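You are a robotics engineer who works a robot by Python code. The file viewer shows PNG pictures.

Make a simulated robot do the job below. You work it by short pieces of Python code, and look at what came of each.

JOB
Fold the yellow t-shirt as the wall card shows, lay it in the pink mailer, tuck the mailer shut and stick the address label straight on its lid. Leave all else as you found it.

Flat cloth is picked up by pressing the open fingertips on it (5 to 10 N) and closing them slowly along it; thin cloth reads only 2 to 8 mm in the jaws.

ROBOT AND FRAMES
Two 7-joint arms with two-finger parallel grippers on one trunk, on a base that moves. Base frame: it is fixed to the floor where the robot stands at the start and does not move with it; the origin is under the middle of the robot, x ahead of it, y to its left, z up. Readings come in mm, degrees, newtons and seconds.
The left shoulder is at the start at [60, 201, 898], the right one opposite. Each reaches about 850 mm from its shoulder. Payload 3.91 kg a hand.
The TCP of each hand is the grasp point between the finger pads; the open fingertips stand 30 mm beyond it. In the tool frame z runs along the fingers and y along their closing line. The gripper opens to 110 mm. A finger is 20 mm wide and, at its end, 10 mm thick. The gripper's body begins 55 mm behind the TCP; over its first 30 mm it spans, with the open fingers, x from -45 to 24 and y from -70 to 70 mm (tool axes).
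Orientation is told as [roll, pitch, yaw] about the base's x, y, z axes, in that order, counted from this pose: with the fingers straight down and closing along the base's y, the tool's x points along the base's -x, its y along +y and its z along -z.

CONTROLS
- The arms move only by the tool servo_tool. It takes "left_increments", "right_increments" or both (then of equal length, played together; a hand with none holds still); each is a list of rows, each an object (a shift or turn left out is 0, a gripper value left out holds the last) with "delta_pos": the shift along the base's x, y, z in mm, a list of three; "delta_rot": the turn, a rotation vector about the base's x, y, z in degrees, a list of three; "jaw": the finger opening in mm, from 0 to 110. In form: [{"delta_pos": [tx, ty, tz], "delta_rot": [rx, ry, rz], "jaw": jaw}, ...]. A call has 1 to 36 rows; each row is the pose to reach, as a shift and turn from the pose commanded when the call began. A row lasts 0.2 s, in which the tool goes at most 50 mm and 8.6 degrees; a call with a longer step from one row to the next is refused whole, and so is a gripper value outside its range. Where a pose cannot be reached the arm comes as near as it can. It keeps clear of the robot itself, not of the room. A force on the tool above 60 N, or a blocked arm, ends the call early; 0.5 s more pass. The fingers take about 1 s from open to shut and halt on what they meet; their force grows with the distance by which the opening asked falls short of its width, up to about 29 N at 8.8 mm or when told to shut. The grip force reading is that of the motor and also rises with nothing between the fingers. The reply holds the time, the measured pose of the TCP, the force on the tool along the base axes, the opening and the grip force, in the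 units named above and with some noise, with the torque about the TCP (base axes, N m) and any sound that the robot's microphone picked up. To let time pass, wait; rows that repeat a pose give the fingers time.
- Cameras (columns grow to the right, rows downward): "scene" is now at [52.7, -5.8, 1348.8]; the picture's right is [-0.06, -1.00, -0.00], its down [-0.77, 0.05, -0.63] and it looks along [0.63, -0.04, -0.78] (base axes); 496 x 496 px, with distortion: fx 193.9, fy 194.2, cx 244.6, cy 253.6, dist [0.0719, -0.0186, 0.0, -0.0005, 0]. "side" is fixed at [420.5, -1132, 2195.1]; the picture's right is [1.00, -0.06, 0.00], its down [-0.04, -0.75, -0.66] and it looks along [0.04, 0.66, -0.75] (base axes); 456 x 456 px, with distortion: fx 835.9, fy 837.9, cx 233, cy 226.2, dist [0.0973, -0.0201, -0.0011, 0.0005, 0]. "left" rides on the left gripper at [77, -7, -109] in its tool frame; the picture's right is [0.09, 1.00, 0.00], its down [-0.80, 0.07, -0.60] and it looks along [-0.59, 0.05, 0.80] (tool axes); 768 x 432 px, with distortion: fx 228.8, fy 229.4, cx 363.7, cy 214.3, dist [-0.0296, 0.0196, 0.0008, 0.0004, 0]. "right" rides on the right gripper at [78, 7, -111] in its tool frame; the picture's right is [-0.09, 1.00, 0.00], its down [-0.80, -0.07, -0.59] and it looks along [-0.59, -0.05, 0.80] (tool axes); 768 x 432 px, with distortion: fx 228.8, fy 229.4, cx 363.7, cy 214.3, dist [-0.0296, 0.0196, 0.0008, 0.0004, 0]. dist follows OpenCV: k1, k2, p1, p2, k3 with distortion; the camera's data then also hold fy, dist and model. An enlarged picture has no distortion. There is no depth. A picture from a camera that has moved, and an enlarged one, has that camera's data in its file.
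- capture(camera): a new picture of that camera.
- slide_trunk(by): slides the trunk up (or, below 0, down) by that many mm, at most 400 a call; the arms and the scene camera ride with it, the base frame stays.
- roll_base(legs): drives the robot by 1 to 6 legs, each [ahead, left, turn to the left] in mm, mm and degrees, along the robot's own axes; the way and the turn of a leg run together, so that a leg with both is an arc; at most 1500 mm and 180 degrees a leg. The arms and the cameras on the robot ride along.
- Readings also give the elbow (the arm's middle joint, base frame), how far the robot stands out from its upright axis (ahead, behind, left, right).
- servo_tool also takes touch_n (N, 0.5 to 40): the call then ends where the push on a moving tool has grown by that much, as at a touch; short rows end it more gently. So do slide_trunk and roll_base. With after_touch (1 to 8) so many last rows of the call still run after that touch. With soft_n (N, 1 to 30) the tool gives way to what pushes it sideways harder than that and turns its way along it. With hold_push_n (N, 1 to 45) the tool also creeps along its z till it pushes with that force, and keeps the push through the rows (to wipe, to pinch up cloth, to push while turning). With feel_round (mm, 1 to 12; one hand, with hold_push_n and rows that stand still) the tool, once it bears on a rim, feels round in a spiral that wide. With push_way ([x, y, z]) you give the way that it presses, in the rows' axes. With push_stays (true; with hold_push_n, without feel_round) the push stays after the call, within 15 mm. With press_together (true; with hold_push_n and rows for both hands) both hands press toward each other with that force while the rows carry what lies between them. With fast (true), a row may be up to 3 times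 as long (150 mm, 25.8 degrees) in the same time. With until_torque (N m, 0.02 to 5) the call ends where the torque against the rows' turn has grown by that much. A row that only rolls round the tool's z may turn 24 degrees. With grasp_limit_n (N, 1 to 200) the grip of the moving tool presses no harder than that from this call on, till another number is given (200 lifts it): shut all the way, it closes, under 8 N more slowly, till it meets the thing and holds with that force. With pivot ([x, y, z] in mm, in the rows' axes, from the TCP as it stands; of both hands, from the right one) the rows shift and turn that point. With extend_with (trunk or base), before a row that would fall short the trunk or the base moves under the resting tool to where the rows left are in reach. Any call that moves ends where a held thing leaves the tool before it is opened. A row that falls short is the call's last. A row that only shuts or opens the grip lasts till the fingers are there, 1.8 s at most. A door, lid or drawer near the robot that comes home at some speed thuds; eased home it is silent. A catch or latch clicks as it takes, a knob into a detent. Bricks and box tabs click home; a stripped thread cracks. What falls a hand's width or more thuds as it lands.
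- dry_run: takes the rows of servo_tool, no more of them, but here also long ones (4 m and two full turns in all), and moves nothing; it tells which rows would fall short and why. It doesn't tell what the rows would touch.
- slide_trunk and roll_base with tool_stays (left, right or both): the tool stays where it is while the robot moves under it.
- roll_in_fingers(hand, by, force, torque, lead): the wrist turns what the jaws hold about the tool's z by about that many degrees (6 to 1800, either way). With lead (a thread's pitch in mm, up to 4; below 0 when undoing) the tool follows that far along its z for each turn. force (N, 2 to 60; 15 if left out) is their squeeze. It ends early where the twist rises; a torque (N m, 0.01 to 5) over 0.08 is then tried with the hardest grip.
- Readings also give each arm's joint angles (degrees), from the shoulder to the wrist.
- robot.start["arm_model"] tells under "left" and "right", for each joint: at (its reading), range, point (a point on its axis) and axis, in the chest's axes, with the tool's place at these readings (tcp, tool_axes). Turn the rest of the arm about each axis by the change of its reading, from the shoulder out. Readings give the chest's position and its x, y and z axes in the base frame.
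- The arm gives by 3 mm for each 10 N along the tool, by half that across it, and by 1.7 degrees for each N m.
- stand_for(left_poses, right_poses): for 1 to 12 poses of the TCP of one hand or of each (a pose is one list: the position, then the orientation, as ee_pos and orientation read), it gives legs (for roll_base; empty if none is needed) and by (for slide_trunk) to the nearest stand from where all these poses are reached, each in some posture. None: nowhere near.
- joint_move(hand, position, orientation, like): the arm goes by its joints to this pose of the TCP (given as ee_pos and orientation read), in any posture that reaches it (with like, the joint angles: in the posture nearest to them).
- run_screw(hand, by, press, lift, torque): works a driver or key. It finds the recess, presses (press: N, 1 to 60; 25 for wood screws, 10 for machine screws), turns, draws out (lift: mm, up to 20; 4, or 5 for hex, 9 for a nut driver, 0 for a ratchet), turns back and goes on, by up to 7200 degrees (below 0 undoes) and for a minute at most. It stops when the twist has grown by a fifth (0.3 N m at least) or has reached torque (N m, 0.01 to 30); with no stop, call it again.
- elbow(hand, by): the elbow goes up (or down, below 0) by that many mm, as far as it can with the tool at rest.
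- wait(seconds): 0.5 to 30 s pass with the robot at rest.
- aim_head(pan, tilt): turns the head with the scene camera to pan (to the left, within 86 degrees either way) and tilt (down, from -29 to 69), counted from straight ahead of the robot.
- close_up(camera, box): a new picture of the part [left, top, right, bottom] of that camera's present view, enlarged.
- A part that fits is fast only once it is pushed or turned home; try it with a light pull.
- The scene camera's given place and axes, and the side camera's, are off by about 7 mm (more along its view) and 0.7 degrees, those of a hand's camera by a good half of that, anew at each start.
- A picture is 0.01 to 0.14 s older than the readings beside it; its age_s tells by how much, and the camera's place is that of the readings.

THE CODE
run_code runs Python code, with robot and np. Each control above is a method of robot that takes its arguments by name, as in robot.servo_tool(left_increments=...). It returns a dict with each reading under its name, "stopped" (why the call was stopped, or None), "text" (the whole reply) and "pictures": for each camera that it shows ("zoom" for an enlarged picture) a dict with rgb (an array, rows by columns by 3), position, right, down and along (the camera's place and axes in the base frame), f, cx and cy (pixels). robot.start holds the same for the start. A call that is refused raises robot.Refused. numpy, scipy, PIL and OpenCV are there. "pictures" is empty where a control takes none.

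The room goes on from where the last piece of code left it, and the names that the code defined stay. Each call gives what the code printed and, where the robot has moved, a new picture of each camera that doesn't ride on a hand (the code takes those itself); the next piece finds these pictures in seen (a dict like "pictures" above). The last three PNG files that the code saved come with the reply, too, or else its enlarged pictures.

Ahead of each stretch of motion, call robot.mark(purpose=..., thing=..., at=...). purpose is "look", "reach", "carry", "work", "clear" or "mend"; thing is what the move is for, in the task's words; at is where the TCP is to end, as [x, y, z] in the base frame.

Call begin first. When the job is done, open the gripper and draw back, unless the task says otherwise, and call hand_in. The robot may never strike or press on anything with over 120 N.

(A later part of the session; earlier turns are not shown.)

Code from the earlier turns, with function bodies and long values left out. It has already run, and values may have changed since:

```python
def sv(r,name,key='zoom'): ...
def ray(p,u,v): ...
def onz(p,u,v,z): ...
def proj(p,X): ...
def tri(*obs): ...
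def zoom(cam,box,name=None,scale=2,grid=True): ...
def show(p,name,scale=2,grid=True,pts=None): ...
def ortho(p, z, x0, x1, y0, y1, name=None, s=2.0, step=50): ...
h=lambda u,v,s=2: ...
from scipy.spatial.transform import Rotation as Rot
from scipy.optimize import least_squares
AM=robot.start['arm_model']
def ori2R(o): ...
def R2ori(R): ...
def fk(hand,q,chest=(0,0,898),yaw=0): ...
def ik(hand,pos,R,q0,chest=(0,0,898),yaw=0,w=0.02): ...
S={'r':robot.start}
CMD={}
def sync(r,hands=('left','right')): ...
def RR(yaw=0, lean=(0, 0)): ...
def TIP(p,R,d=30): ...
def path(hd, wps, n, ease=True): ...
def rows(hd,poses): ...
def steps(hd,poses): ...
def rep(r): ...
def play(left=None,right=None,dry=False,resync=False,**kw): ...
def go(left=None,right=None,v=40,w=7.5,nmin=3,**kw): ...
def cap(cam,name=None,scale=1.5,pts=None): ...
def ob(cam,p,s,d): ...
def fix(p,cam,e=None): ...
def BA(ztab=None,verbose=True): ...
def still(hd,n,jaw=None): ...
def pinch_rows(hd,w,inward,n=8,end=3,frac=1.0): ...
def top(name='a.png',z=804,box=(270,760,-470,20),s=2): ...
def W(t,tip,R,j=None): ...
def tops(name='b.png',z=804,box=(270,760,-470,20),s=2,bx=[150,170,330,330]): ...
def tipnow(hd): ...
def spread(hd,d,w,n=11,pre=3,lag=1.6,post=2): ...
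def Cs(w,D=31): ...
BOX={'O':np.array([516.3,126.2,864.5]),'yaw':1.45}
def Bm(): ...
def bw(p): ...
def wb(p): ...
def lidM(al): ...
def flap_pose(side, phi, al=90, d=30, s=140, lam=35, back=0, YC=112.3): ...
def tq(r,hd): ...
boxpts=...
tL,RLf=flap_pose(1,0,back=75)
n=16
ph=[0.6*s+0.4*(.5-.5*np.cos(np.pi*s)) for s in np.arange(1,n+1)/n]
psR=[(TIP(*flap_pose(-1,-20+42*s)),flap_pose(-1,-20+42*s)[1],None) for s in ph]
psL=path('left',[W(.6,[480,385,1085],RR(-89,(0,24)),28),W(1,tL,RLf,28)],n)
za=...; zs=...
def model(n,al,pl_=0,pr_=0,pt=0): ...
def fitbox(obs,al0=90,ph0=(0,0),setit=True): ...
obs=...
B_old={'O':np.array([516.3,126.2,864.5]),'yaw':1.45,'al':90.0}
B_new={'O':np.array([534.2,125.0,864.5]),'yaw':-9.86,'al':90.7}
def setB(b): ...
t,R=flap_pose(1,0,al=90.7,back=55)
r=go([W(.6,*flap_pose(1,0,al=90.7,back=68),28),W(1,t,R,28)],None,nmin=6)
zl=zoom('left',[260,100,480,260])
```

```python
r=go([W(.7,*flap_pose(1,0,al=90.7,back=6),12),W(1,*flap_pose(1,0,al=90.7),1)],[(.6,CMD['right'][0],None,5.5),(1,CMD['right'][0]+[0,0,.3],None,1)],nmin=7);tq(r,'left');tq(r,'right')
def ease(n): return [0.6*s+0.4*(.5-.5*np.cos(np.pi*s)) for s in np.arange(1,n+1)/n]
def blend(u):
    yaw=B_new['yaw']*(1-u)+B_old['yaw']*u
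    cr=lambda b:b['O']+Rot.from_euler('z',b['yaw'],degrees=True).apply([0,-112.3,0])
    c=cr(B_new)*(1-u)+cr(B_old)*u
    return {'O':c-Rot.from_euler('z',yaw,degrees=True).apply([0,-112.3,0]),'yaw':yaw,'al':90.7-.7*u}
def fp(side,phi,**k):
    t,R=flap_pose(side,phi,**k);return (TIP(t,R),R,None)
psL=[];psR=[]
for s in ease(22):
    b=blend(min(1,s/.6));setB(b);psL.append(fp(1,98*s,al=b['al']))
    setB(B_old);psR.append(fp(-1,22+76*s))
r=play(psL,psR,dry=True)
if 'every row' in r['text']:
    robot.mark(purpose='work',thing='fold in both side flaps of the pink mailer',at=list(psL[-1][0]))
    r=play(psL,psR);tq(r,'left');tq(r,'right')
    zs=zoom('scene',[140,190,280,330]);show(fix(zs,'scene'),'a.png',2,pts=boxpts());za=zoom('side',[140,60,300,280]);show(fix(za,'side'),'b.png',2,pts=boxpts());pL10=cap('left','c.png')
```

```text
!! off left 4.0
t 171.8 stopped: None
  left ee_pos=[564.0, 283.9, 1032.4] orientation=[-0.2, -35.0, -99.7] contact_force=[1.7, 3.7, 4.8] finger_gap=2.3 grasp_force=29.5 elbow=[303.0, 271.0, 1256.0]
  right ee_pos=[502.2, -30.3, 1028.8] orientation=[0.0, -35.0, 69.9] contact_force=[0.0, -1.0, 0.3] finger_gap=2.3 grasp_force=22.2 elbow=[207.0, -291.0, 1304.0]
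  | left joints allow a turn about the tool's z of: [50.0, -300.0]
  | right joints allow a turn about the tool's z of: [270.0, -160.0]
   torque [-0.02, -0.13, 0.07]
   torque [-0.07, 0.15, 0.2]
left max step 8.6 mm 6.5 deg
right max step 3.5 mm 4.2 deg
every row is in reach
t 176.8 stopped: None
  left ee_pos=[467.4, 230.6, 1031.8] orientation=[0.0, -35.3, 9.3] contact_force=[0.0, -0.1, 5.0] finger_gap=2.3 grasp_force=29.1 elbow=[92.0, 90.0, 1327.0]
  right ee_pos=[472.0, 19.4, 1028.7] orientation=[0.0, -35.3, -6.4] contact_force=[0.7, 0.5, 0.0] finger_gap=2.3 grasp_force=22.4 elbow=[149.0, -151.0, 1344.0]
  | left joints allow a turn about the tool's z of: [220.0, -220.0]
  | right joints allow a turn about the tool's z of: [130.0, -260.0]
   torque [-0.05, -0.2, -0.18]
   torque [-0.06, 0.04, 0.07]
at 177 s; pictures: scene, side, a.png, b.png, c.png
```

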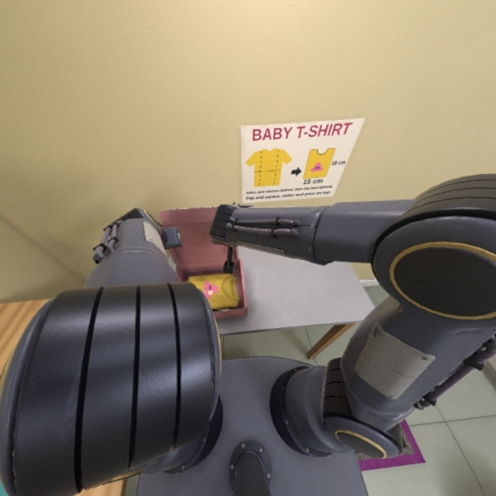

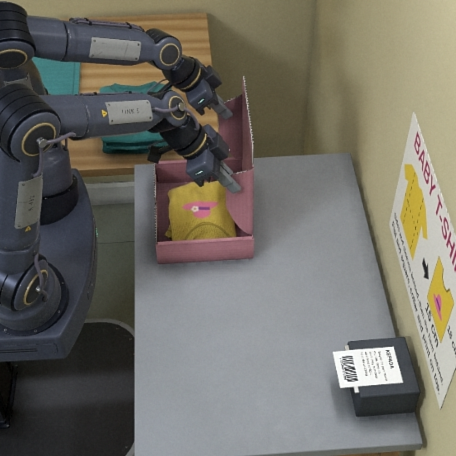

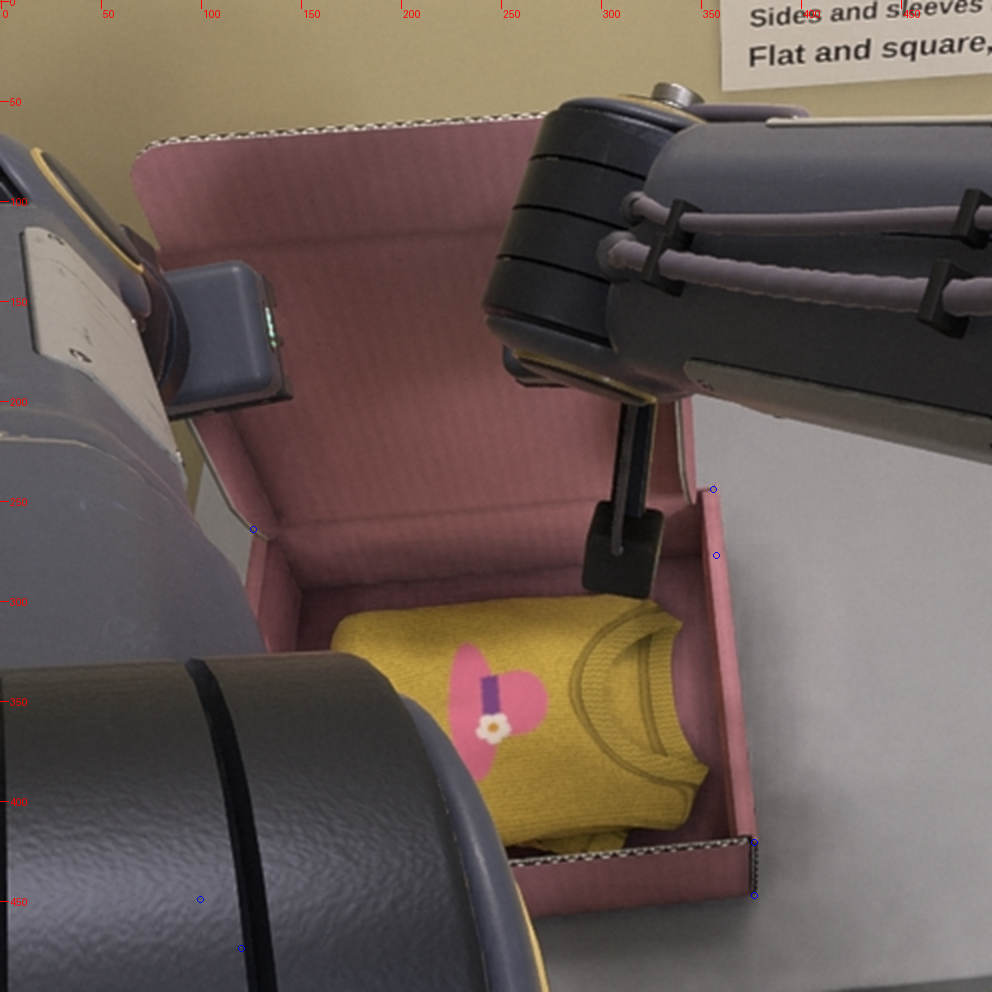

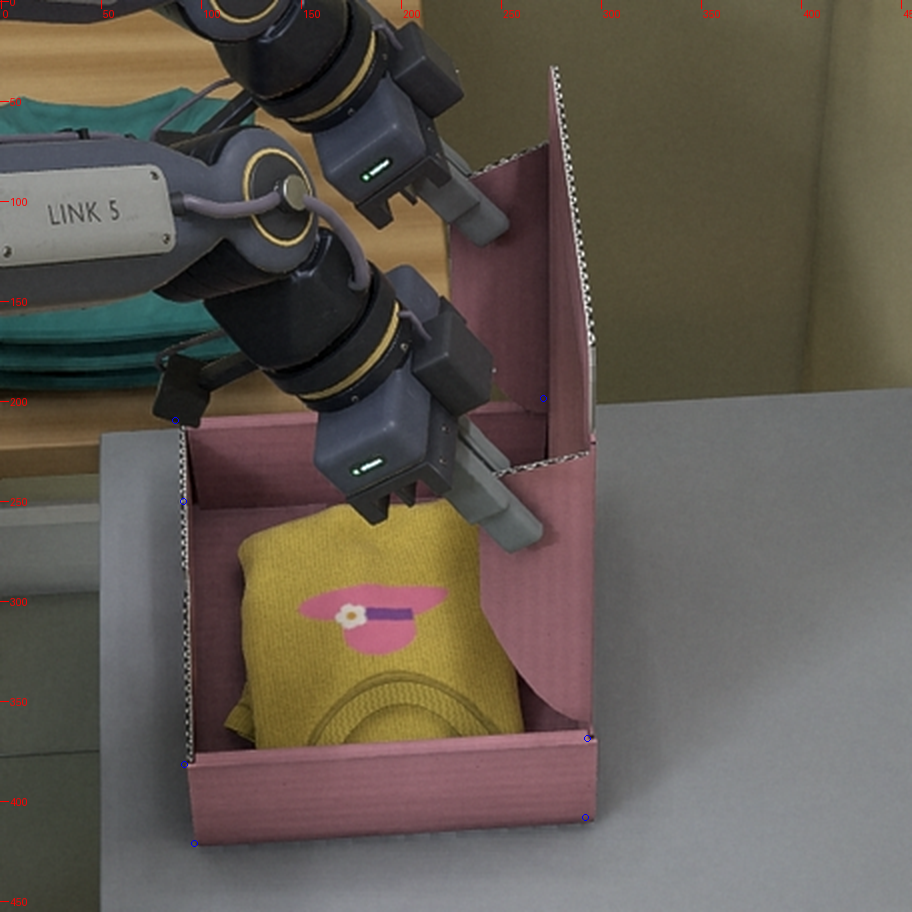

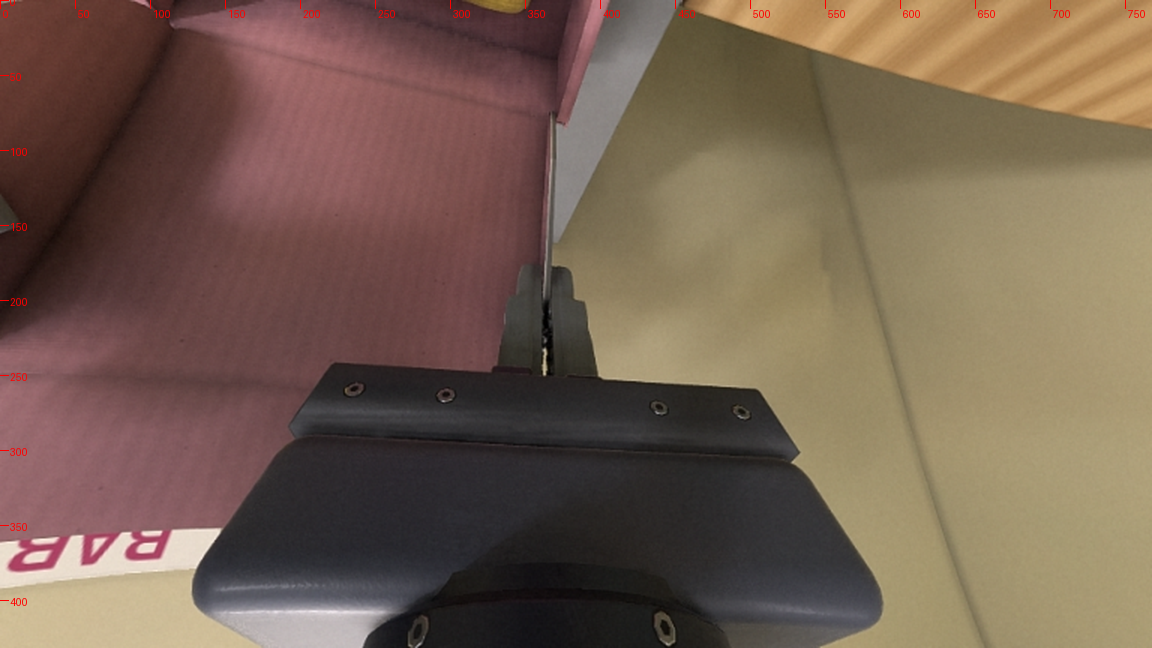

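```python
setB(B_old)
def tuck_pose(psi,al=90,y=-55,d=14,back=0,SC=197.5):
    n,yv,sv_=lidM(al).T;a=np.radians(psi)
    out=sv_*np.cos(a)-n*np.sin(a);z=-out;x=-yv;R=np.stack([x,np.cross(z,x),z],1)
    return bw(sv_*SC+yv*y+out*(d+back)),Bm()@R
robot.mark(purpose='work',thing='ease the side flaps of the pink mailer to rest',at=list(fp(-1,84)[0]))
r=play([fp(1,98-14*s) for s in ease(4)],[fp(-1,98-14*s) for s in ease(4)]);tq(r,'left');tq(r,'right')
t,R=tuck_pose(0,back=62)
Rw=[W(.12,*flap_pose(-1,84,back=1),18),W(.38,*flap_pose(-1,84,back=58),18),W(.72,bw([-45,-95,275]),RR(52,(-14,-8)),24),W(1,t,R,26)]
r=go(None,Rw,v=25,dry=True)
if 'every row' in r['text']:
    robot.mark(purpose='reach',thing='tuck flap of the pink mailer',at=list(TIP(*tuck_pose(0))))
    r=go(None,Rw,v=25);tq(r,'left');tq(r,'right')
    zs=zoom('scene',[140,190,280,330]);show(fix(zs,'scene'),'a.png',2,pts=boxpts());za=zoom('side',[140,60,300,280]);show(fix(za,'side'),'b.png',2,pts=boxpts());pR10=cap('right');show(fix(pR10,'right'),'c.png',1.5,pts=[bw([0,y,254]) for y in(-80,-55,0)]+[bw(model('flapR_tip',90,0,p)) for p in(70,80,90)])
```

```text
t 178.0 stopped: None
  left ee_pos=[466.7, 242.2, 1031.7] orientation=[0.3, -35.3, -4.7] contact_force=[-0.3, -0.1, 5.5] finger_gap=2.3 grasp_force=29.0 elbow=[88.0, 164.0, 1350.0]
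  right ee_pos=[472.2, 8.1, 1028.6] orientation=[-0.1, -35.3, 7.5] contact_force=[0.4, 0.8, -0.4] finger_gap=2.3 grasp_force=22.7 elbow=[147.0, -187.0, 1346.0]
  | left joints allow a turn about the tool's z of: [190.0, -240.0]
  | right joints allow a turn about the tool's z of: [190.0, -240.0]
   torque [-0.05, -0.03, -0.09]
   torque [-0.15, -0.06, 0.0]
rows 23
right max step 19.8 mm 7.4 deg
every row is in reach
t 183.4 stopped: None
  left ee_pos=[466.8, 242.5, 1031.8] orientation=[0.2, -35.2, -4.9] contact_force=[-0.7, 0.5, 5.9] finger_gap=2.3 grasp_force=28.7 elbow=[88.0, 165.0, 1350.0]
  right ee_pos=[517.6, 71.9, 1167.2] orientation=[0.3, 0.0, 91.3] contact_force=[0.1, -0.2, 0.1] finger_gap=26.5 grasp_force=0.2 elbow=[277.0, -100.0, 1270.0]
  | right joints allow a turn about the tool's z of: [240.0, -120.0]
   torque [-0.05, -0.11, -0.13]
   torque [0.01, 0.01, -0.01]
at 184 s; pictures: scene, side, a.png, b.png, c.png
```

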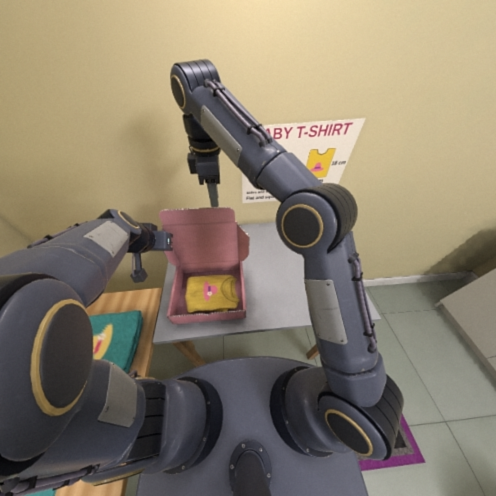

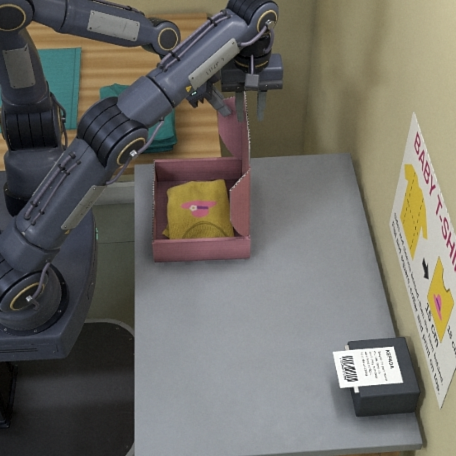

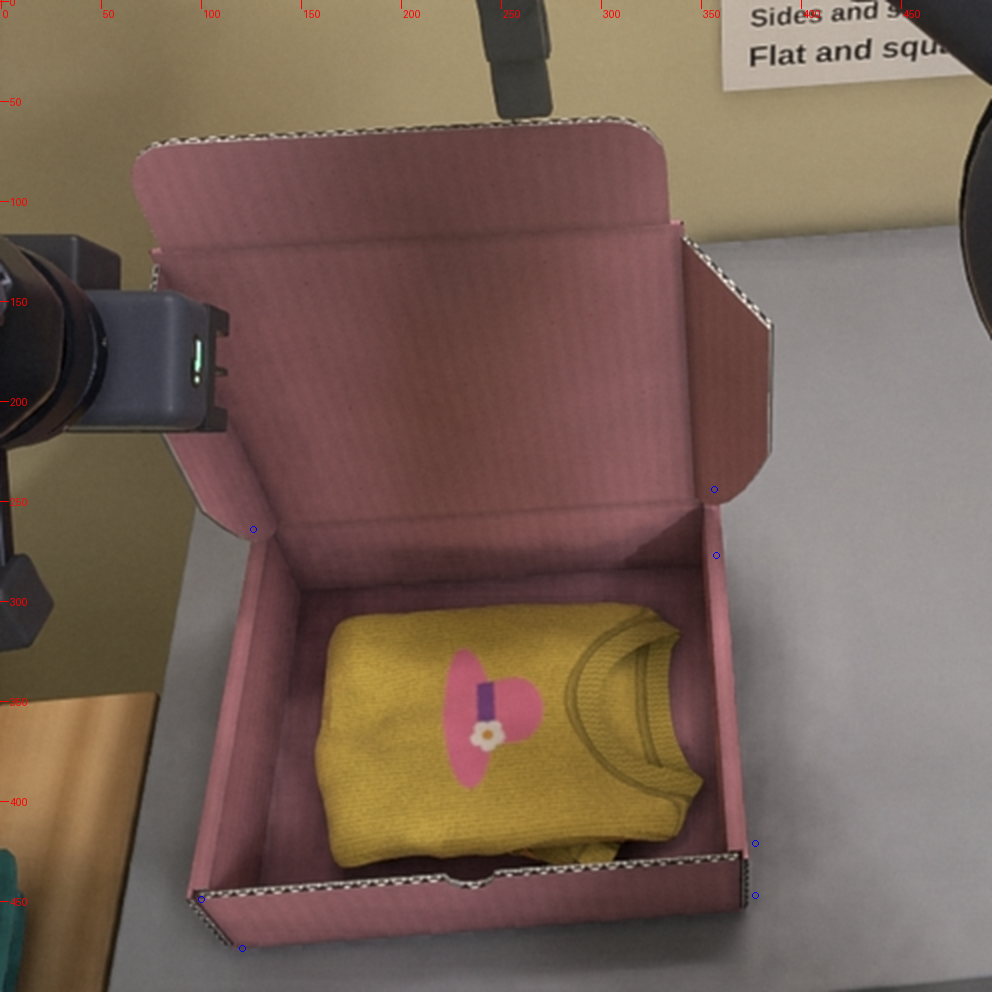

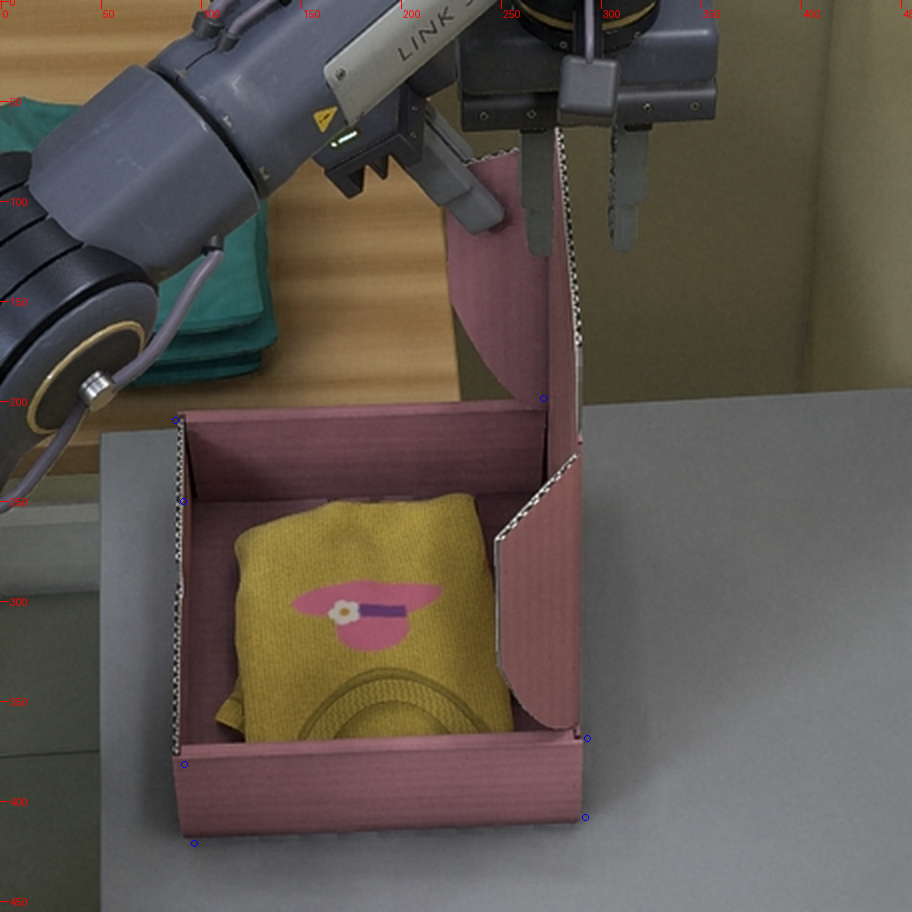

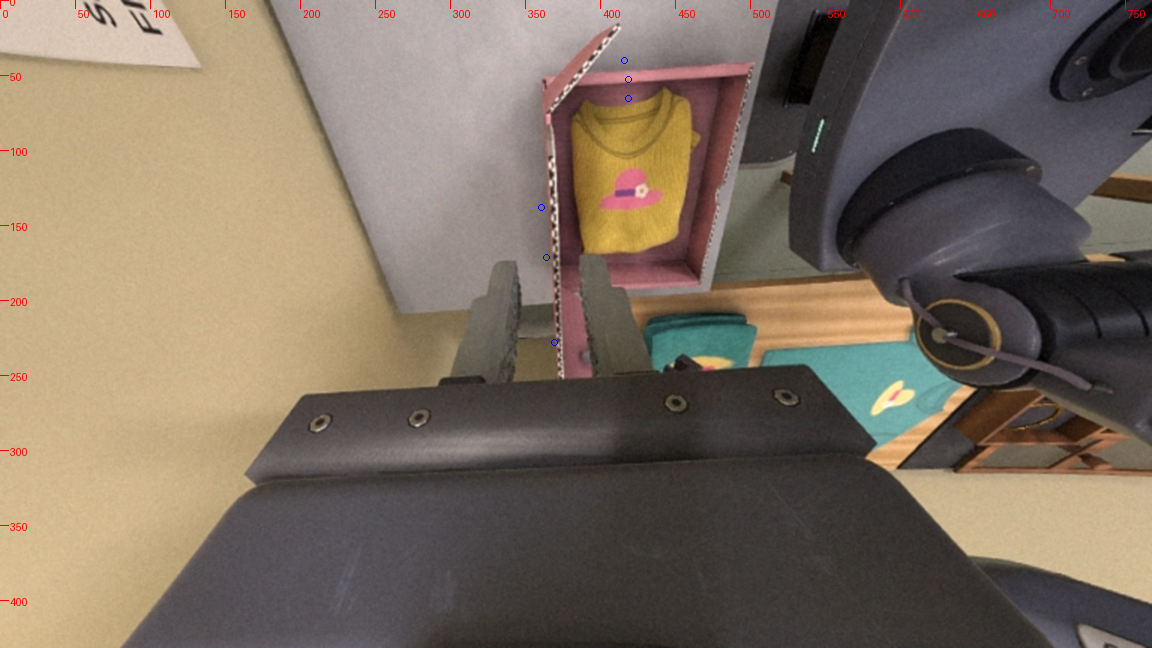

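```python
obs=[(fix(zs,'scene'),2,{'FL_top':(188,897),'FR_top':(747,852),'FR_bot':(747,907),'lidL':(152,251),'lidR':(682,222),'flapR_tip':(771,327),'FL_bot':(229,945)}),
(fix(za,'side'),2,{'FR_top':(173,757),'FR_bot':(184,837),'BR_top':(582,738),'BR_bot':(581,821),'FL_top':(178,413),'flapR_tip':(497,540),'lidR':(581,441)}),
(fix(pR10,'right'),1.5,{'flapR_tip':(619,25),'lidR':(548,118),'FR_top':(753,63)})]
x=fitbox(obs,ph0=(84,50))
print(wb(onz(fix(pR10,'right'),*h(556,230,1.5),864.5+254)),wb(onz(fix(pR10,'right'),*h(560,340,1.5),864.5+254)))
tl=np.array(S['r']['left_ee_pos'])+30*ori2R(S['r']['left_orientation'])[:,2];print('left tip in box frame',wb(tl),S['r']['left_joint angles'],S['r']['right_joint angles'])
```

```text
O [515.3 126.2] yaw -0.10 lid 89.6 flapL 84.0 flapR 49.0 rms mm 1.14
[ -2.8 -69.1 254. ] [ -2.1  -2.1 254. ]
left tip in box frame [-31.5 114.8 142.8] [-83.4, 30.2, -97.0, 118.2, 38.0, 30.9, -42.2] [-37.8, 51.7, 3.2, 31.3, -18.7, 109.5, -55.8]
at 184 s; pictures: none, as the robot has not moved
```

```python
import inspect
print(BOX, CMD)
z1=zoom('scene',[140,190,280,330],'a.png',1)
z2=zoom('side',[140,60,300,280],'b.png',1)
```

```text
{'O': array([515.3, 126.2, 864.5]), 'yaw': np.float64(-0.10329811482908116)} {'left': [array([ 466.4,  242.2, 1029.1]), array([[-0.8,  0.1,  0.6],
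       [ 0.1,  1. , -0. ],
       [-0.6, -0. , -0.8]])], 'right': [array([ 517.7,   71.2, 1168. ]), array([[ 0., -1.,  0.],
       [-1., -0., -0.],
       [ 0., -0., -1.]])]}
at 184 s; pictures: a.png, b.png
```

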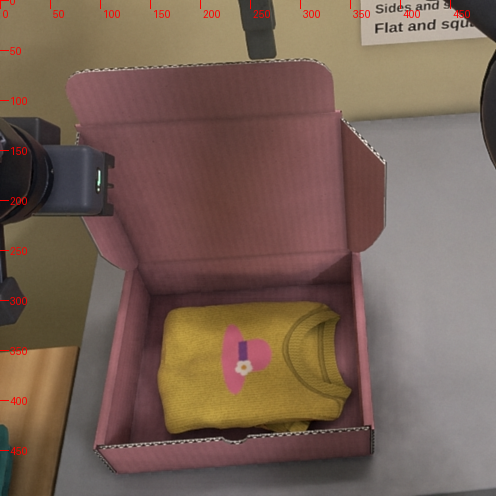

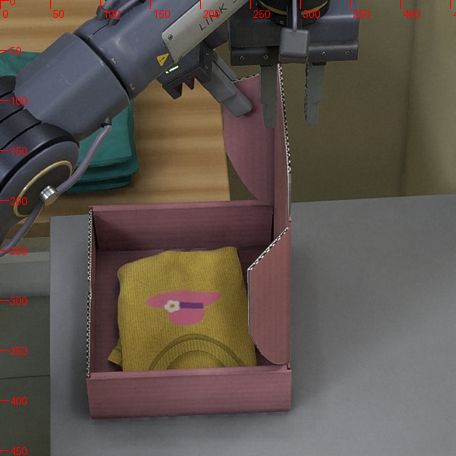

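```python
def tp(psi,**k):
    j=k.pop('j',None);t,R=tuck_pose(psi,**k);return (TIP(t,R),R,j)
ps=[tp(0,al=89.5,back=b) for b in (40,20,0)]+[tp(a,al=89.5) for a in np.arange(8,131,8)]
r=play(right=ps,dry=True)
q=np.array(S['r']['right_joint angles']);ch=S['r']['chest position']
for p,R,_ in ps:
    q,e,ea=ik('right',p,R,q,ch,0.1)
    _,_,pts=fk('right',q,ch,0.1)
    print(np.round(p),np.round(q),round(e,1),round(ea,1),'elbow',np.round(pts[3]),'wrist',np.round(pts[5]))
print(AM['right']['range'])
```

```text
right max step 22.6 mm 8.0 deg
every row is in reach
[ 513.   71. 1146.] [-37.  48.   3.  42. -18. 102. -53.] 0.0 0.0 elbow [ 269. -113. 1282.] wrist [ 511.   71. 1351.]
[ 513.   71. 1126.] [-36.  47.   3.  47. -18.  98. -52.] 0.0 0.0 elbow [ 268. -119. 1284.] wrist [ 511.   71. 1331.]
[ 513.   71. 1106.] [-36.  47.   3.  51. -18.  94. -51.] 0.0 0.0 elbow [ 268. -122. 1285.] wrist [ 511.   71. 1311.]
[ 507.   71. 1106.] [-38.  41.   2.  61. -22.  84. -48.] 0.0 0.0 elbow [ 243. -136. 1304.] wrist [ 477.   71. 1308.]
[ 501.   71. 1104.] [-41.  37.   1.  70. -27.  75. -44.] 0.0 0.0 elbow [ 220. -147. 1318.] wrist [ 443.   71. 1301.]
[ 495.   71. 1102.] [-44.  33.  -1.  79. -33.  67. -38.] 0.0 0.0 elbow [ 200. -155. 1329.] wrist [ 410.   71. 1289.]
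[ 490.   71. 1099.] [-48.  30.  -3.  87. -41.  59. -30.] 0.0 0.0 elbow [ 181. -160. 1336.] wrist [ 380.   72. 1272.]
[ 485.   71. 1095.] [-52.  28.  -6.  94. -51.  53. -20.] 0.0 0.0 elbow [ 165. -162. 1341.] wrist [ 352.   72. 1251.]
[ 481.   71. 1091.] [-57.  27. -10. 101. -63.  48.  -7.] 0.0 0.0 elbow [ 153. -159. 1345.] wrist [ 327.   72. 1227.]
[ 477.   71. 1086.] [-61.  28. -13. 106. -77.  46.   9.] 0.0 0.0 elbow [ 144. -151. 1346.] wrist [ 306.   72. 1199.]
[ 474.   71. 1081.] [-64.  29. -14. 112. -92.  48.  24.] 0.0 0.0 elbow [ 141. -139. 1346.] wrist [ 289.   72. 1169.]
[ 472.   71. 1075.] [ -65.   32.  -15.  116. -105.   53.   39.] 0.0 0.0 elbow [ 144. -122. 1343.] wrist [ 276.   72. 1137.]
[ 470.   71. 1069.] [ -66.   37.  -16.  119. -115.   60.   51.] 0.0 0.0 elbow [ 150.  -99. 1336.] wrist [ 268.   72. 1103.]
[ 470.   71. 1063.] [ -66.   42.  -17.  121. -122.   69.   61.] 0.0 0.0 elbow [ 159.  -71. 1325.] wrist [ 265.   72. 1068.]
[ 470.   71. 1057.] [ -66.   48.  -19.  121. -127.   78.   69.] 0.0 0.0 elbow [ 169.  -39. 1309.] wrist [ 266.   72. 1034.]
[ 471.   71. 1051.] [ -66.   55.  -20.  120. -129.   87.   75.] 0.0 0.0 elbow [ 181.   -8. 1287.] wrist [ 272.   72. 1000.]
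[ 473.   71. 1045.] [ -65.   62.  -22.  118. -131.   95.   80.] 0.0 0.0 elbow [ 193.   20. 1261.] wrist [283.  72. 967.]
[ 476.   71. 1040.] [ -64.   68.  -24.  115. -131.  103.   85.] 0.0 0.0 elbow [ 207.   43. 1232.] wrist [299.  72. 936.]
[ 479.   71. 1035.] [ -62.   74.  -26.  111. -130.  110.   88.] 0.0 0.0 elbow [ 220.   60. 1203.] wrist [319.  72. 907.]
[[-129.0, 129.0], [-84.0, 118.0], [-147.0, 147.0], [2.0, 152.0], [-164.0, 164.0], [-115.0, 115.0], [-172.0, 172.0]]
at 184 s; pictures: scene, side
```

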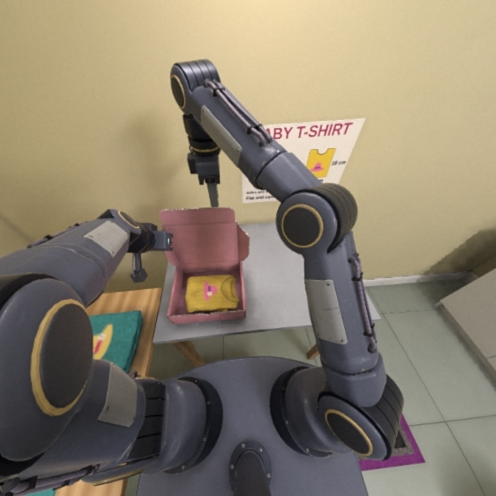

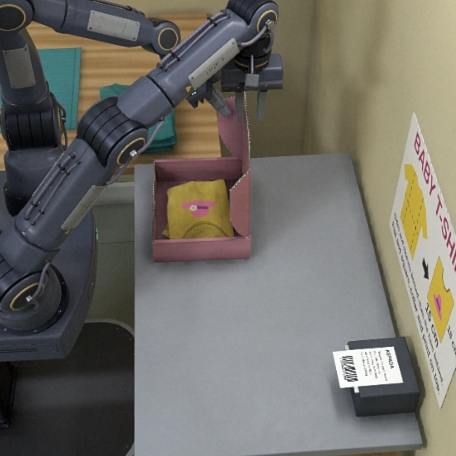

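```python
t,R=tuck_pose(0,al=89.5)
robot.mark(purpose='reach',thing="mailer's tuck flap",at=[float(x) for x in TIP(t,R)])
ps=[tp(0,al=89.5,back=b,j=j) for b,j in ((52,26),(34,22),(16,14),(4,8),(0,4.5),(0,4.5))]
r=play(right=ps);tq(r,'right');tq(r,'left')
z1=zoom('scene',[150,170,270,290],'a.png',1.5)
```

```text
t 185.6 stopped: None
  left ee_pos=[466.8, 242.5, 1031.8] orientation=[0.2, -35.2, -4.9] contact_force=[-1.4, 0.4, 5.3] finger_gap=2.3 grasp_force=29.5 elbow=[88.0, 165.0, 1350.0]
  right ee_pos=[513.9, 71.8, 1105.6] orientation=[-0.6, -0.2, 90.0] contact_force=[0.8, -0.2, 0.0] finger_gap=3.9 grasp_force=0.4 elbow=[267.0, -123.0, 1284.0]
  | right joints allow a turn about the tool's z of: [240.0, -130.0]
   torque [0.03, 0.03, -0.01]
   torque [-0.05, -0.18, -0.11]
at 186 s; pictures: scene, side, a.png
```

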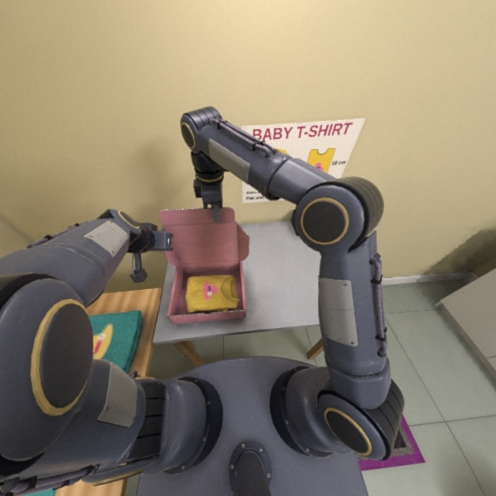

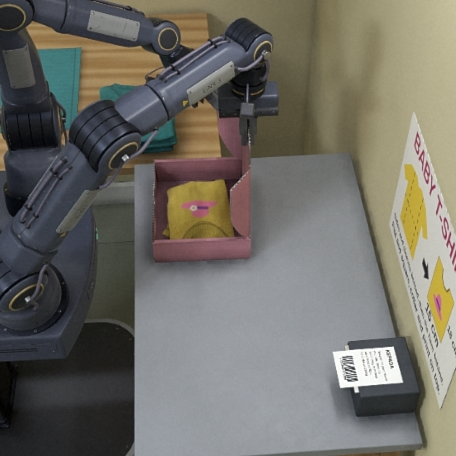

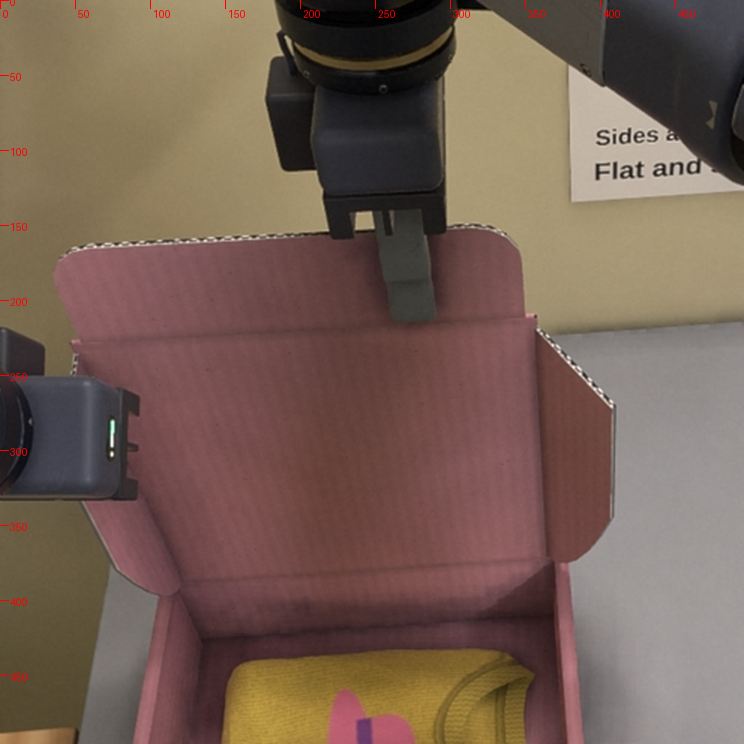

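```python
t,R=tuck_pose(120,al=89.5)
robot.mark(purpose='work',thing="mailer's tuck flap",at=[float(x) for x in TIP(t,R)])
ps=[tp(a,al=89.5) for a in (4,10,17,24,31,38,45,52,59,64)]
r=play(right=ps);tq(r,'left');tq(r,'right')
z2=zoom('side',[140,60,300,280],'b.png',1.5)
```

```text
t 188.0 stopped: None
  left ee_pos=[466.4, 242.4, 1031.0] orientation=[0.2, -35.5, -5.0] contact_force=[-2.1, -1.4, 2.4] finger_gap=2.3 grasp_force=29.5 elbow=[88.0, 164.0, 1350.0]
  right ee_pos=[473.6, 72.1, 1081.7] orientation=[-64.0, -0.1, 90.1] contact_force=[2.8, 3.2, 4.1] finger_gap=4.7 grasp_force=2.6 elbow=[126.0, -130.0, 1347.0]
  | right joints allow a turn about the tool's z of: [140.0, -190.0]
   torque [-0.05, -0.39, -0.19]
   torque [-0.11, 0.09, -0.25]
at 188 s; pictures: scene, side, b.png
```

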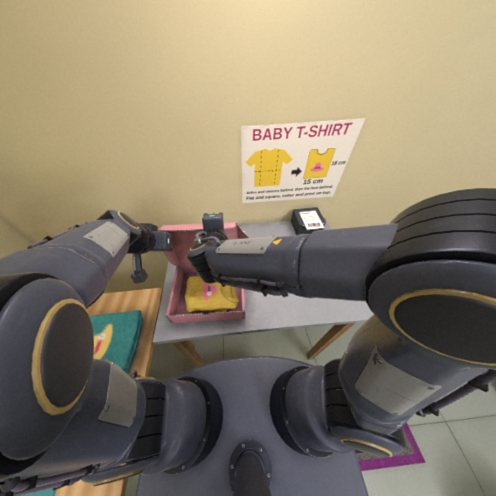

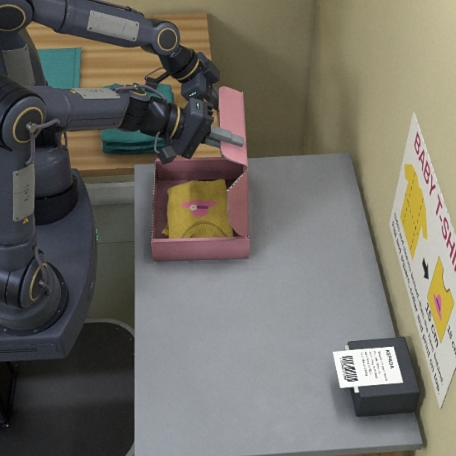

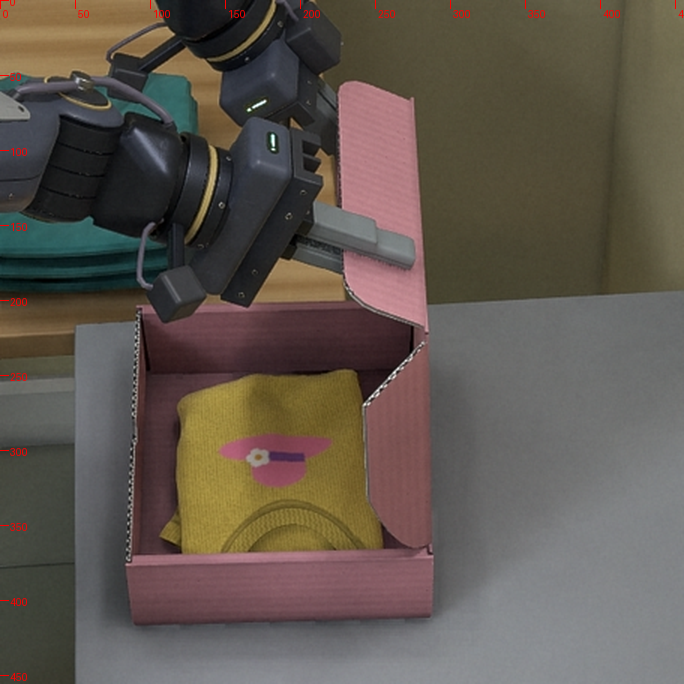

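```python
ps=[tp(a,al=89.3,d=15) for a in (69,76,83,90,97,104)]
r=play(right=ps);tq(r,'left');tq(r,'right')
z2=zoom('side',[170,70,270,170],'b.png',1.5)
pl=cap('left','a.png',1.3);pr=cap('right','c.png',1.3)
```

```text
t 189.6 stopped: None
  left ee_pos=[466.0, 242.7, 1030.9] orientation=[0.2, -35.5, -5.2] contact_force=[-1.3, -1.8, 1.9] finger_gap=2.3 grasp_force=28.6 elbow=[88.0, 164.9, 1350.0]
  right ee_pos=[469.2, 71.8, 1052.5] orientation=[-104.7, -0.2, 90.2] contact_force=[1.2, 5.0, 8.3] finger_gap=5.1 grasp_force=3.2 elbow=[150.0, 12.0, 1283.0]
  | right joints allow a turn about the tool's z of: [130.0, -90.0]
   torque [-0.06, -0.37, -0.31]
   torque [0.05, 0.09, -0.43]
at 190 s; pictures: scene, side, b.png, a.png, c.png
```

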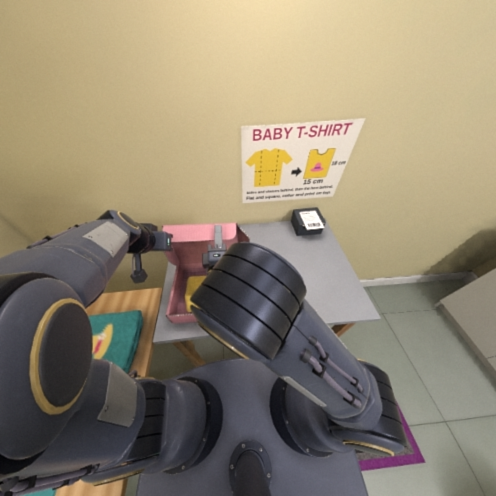

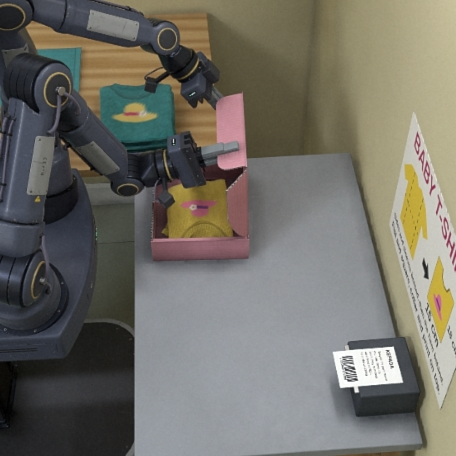

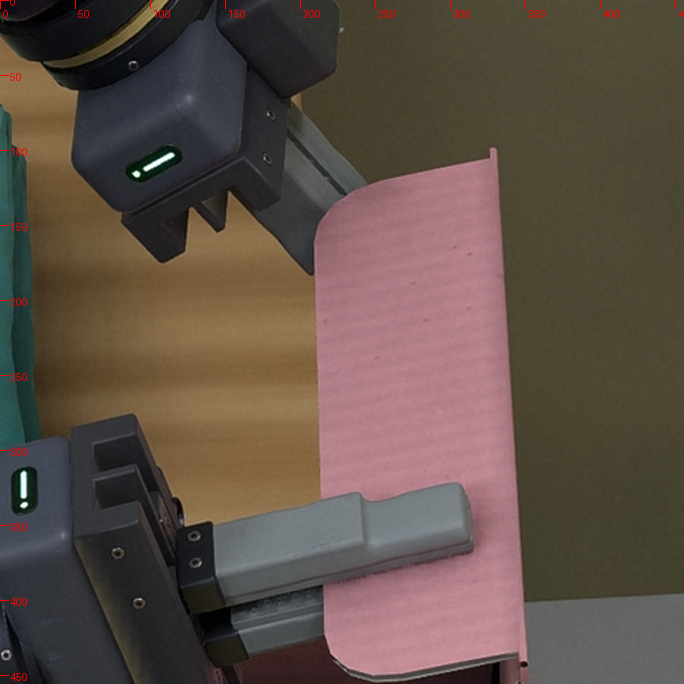

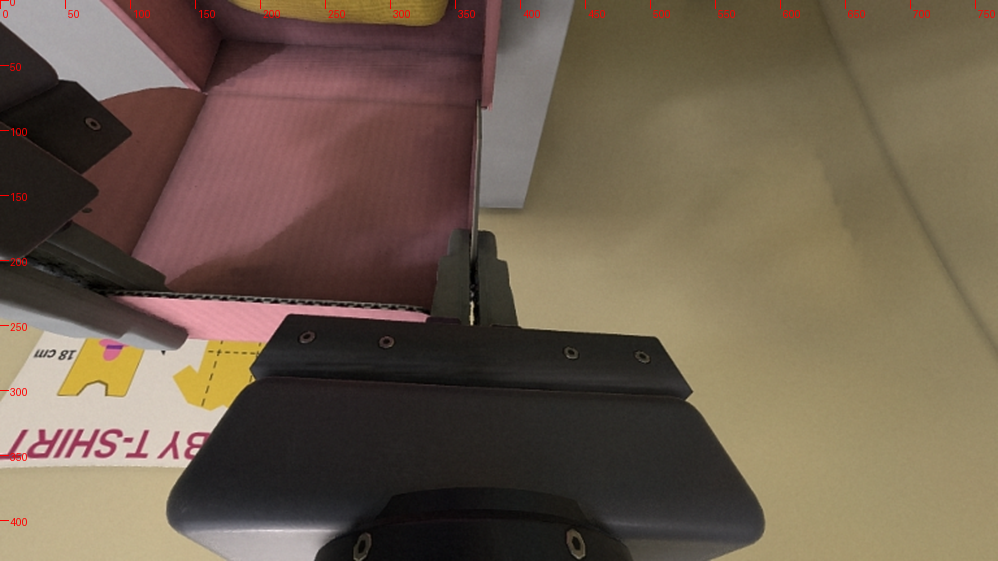

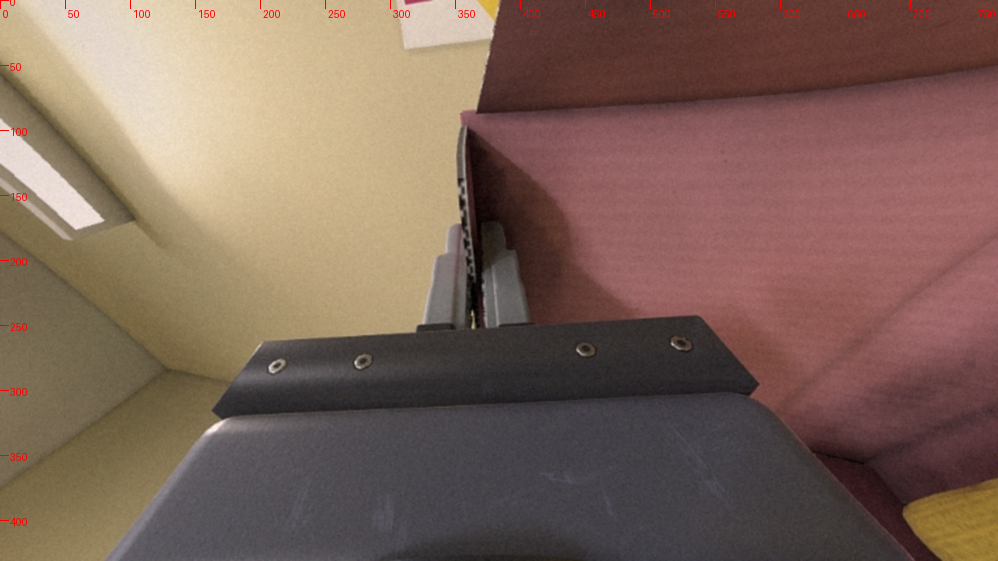

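```python
z=zoom('left',[290,160,410,280],'a.png',1.5)
z=zoom('right',[310,60,430,260],'c.png',1.5)
```

```text
at 190 s; pictures: a.png, c.png
```

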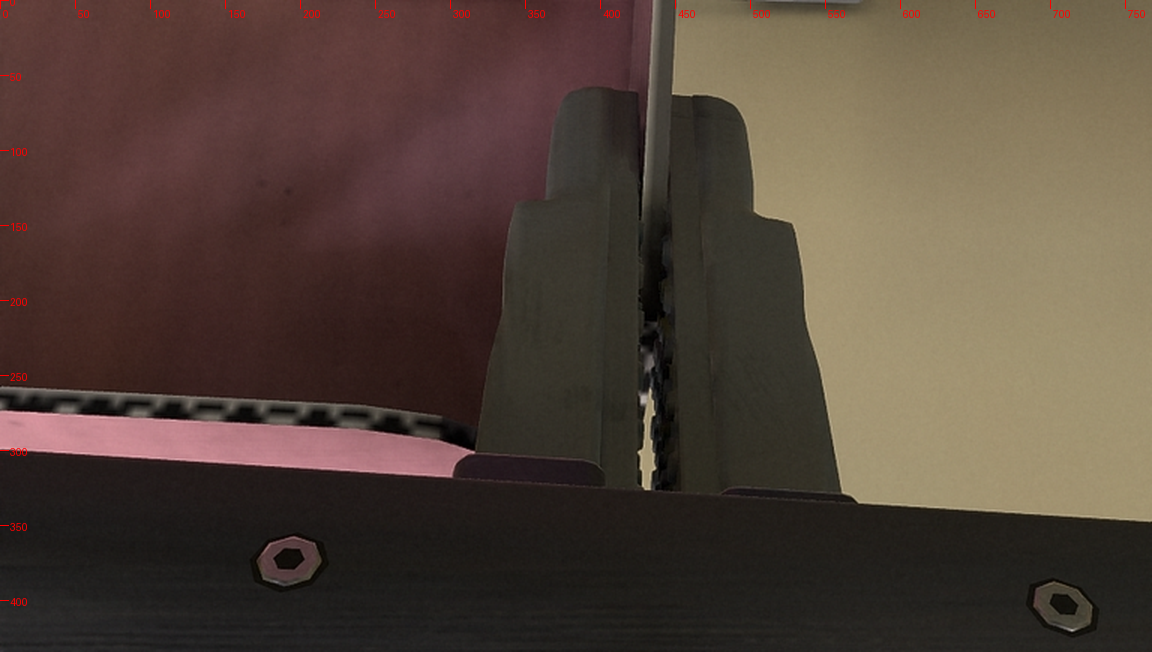

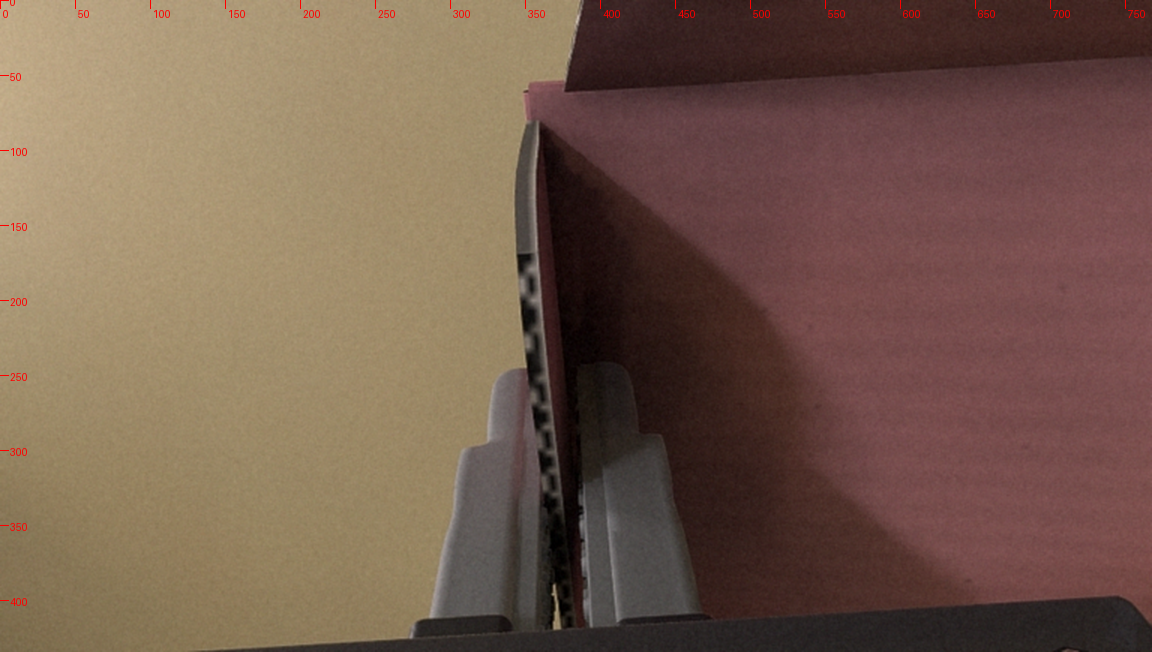

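```python
r=S['r'];pL=np.array(r['left_ee_pos']);RL=ori2R(r['left_orientation'])
def tuckout(psi,al=89.3,rad=25,sd=1):
    n,yv,sv_=lidM(al).T;a=np.radians(psi);out=sv_*np.cos(a)-n*np.sin(a)
    P=[(108,d) for d in np.linspace(0,56-rad,6)]+[(108-rad+rad*np.cos(t),56-rad+rad*np.sin(t)) for t in np.linspace(0,np.pi/2,14)]
    return np.array([bw(sv_*197.5+yv*y*sd+out*d) for y,d in P])
for psi in (90,100,104,110,115,120,125):
    Q=(tuckout(psi)-pL)@RL
    th=np.where(Q[:,2]>3,11.2,16)
    dx=np.maximum(np.abs(Q[:,0])-10,0);dy=np.maximum(np.abs(Q[:,1])-th,0);dz=np.maximum(Q[:,2]-30,0)
    D=np.sqrt(dx**2+dy**2+dz**2);i=D.argmin();print(psi,round(D[i],1),np.round(Q[i],1))
p=fix(zoom('side',[170,70,270,170]),'side');show(p,'b.png',1.5,pts=np.r_[tuckout(104),tuckout(104,sd=-1)])
p=fix(zoom('left',[290,160,410,280]),'left');show(p,'a.png',1.5,pts=tuckout(104))
```

```text
90 6.4 [-15.5 -19.4 -26.4]
100 2.6 [-12.5 -16.8 -18. ]
104 1.4 [-11.2 -16.8 -14.8]
110 0.6 [ -9.6 -16.6  -9.8]
115 0.5 [ -8.6 -16.5  -5.6]
120 0.1 [-10.1 -14.   -1.2]
125 0.0 [ -9.9 -13.9   2.9]
at 190 s; pictures: b.png, a.png
```

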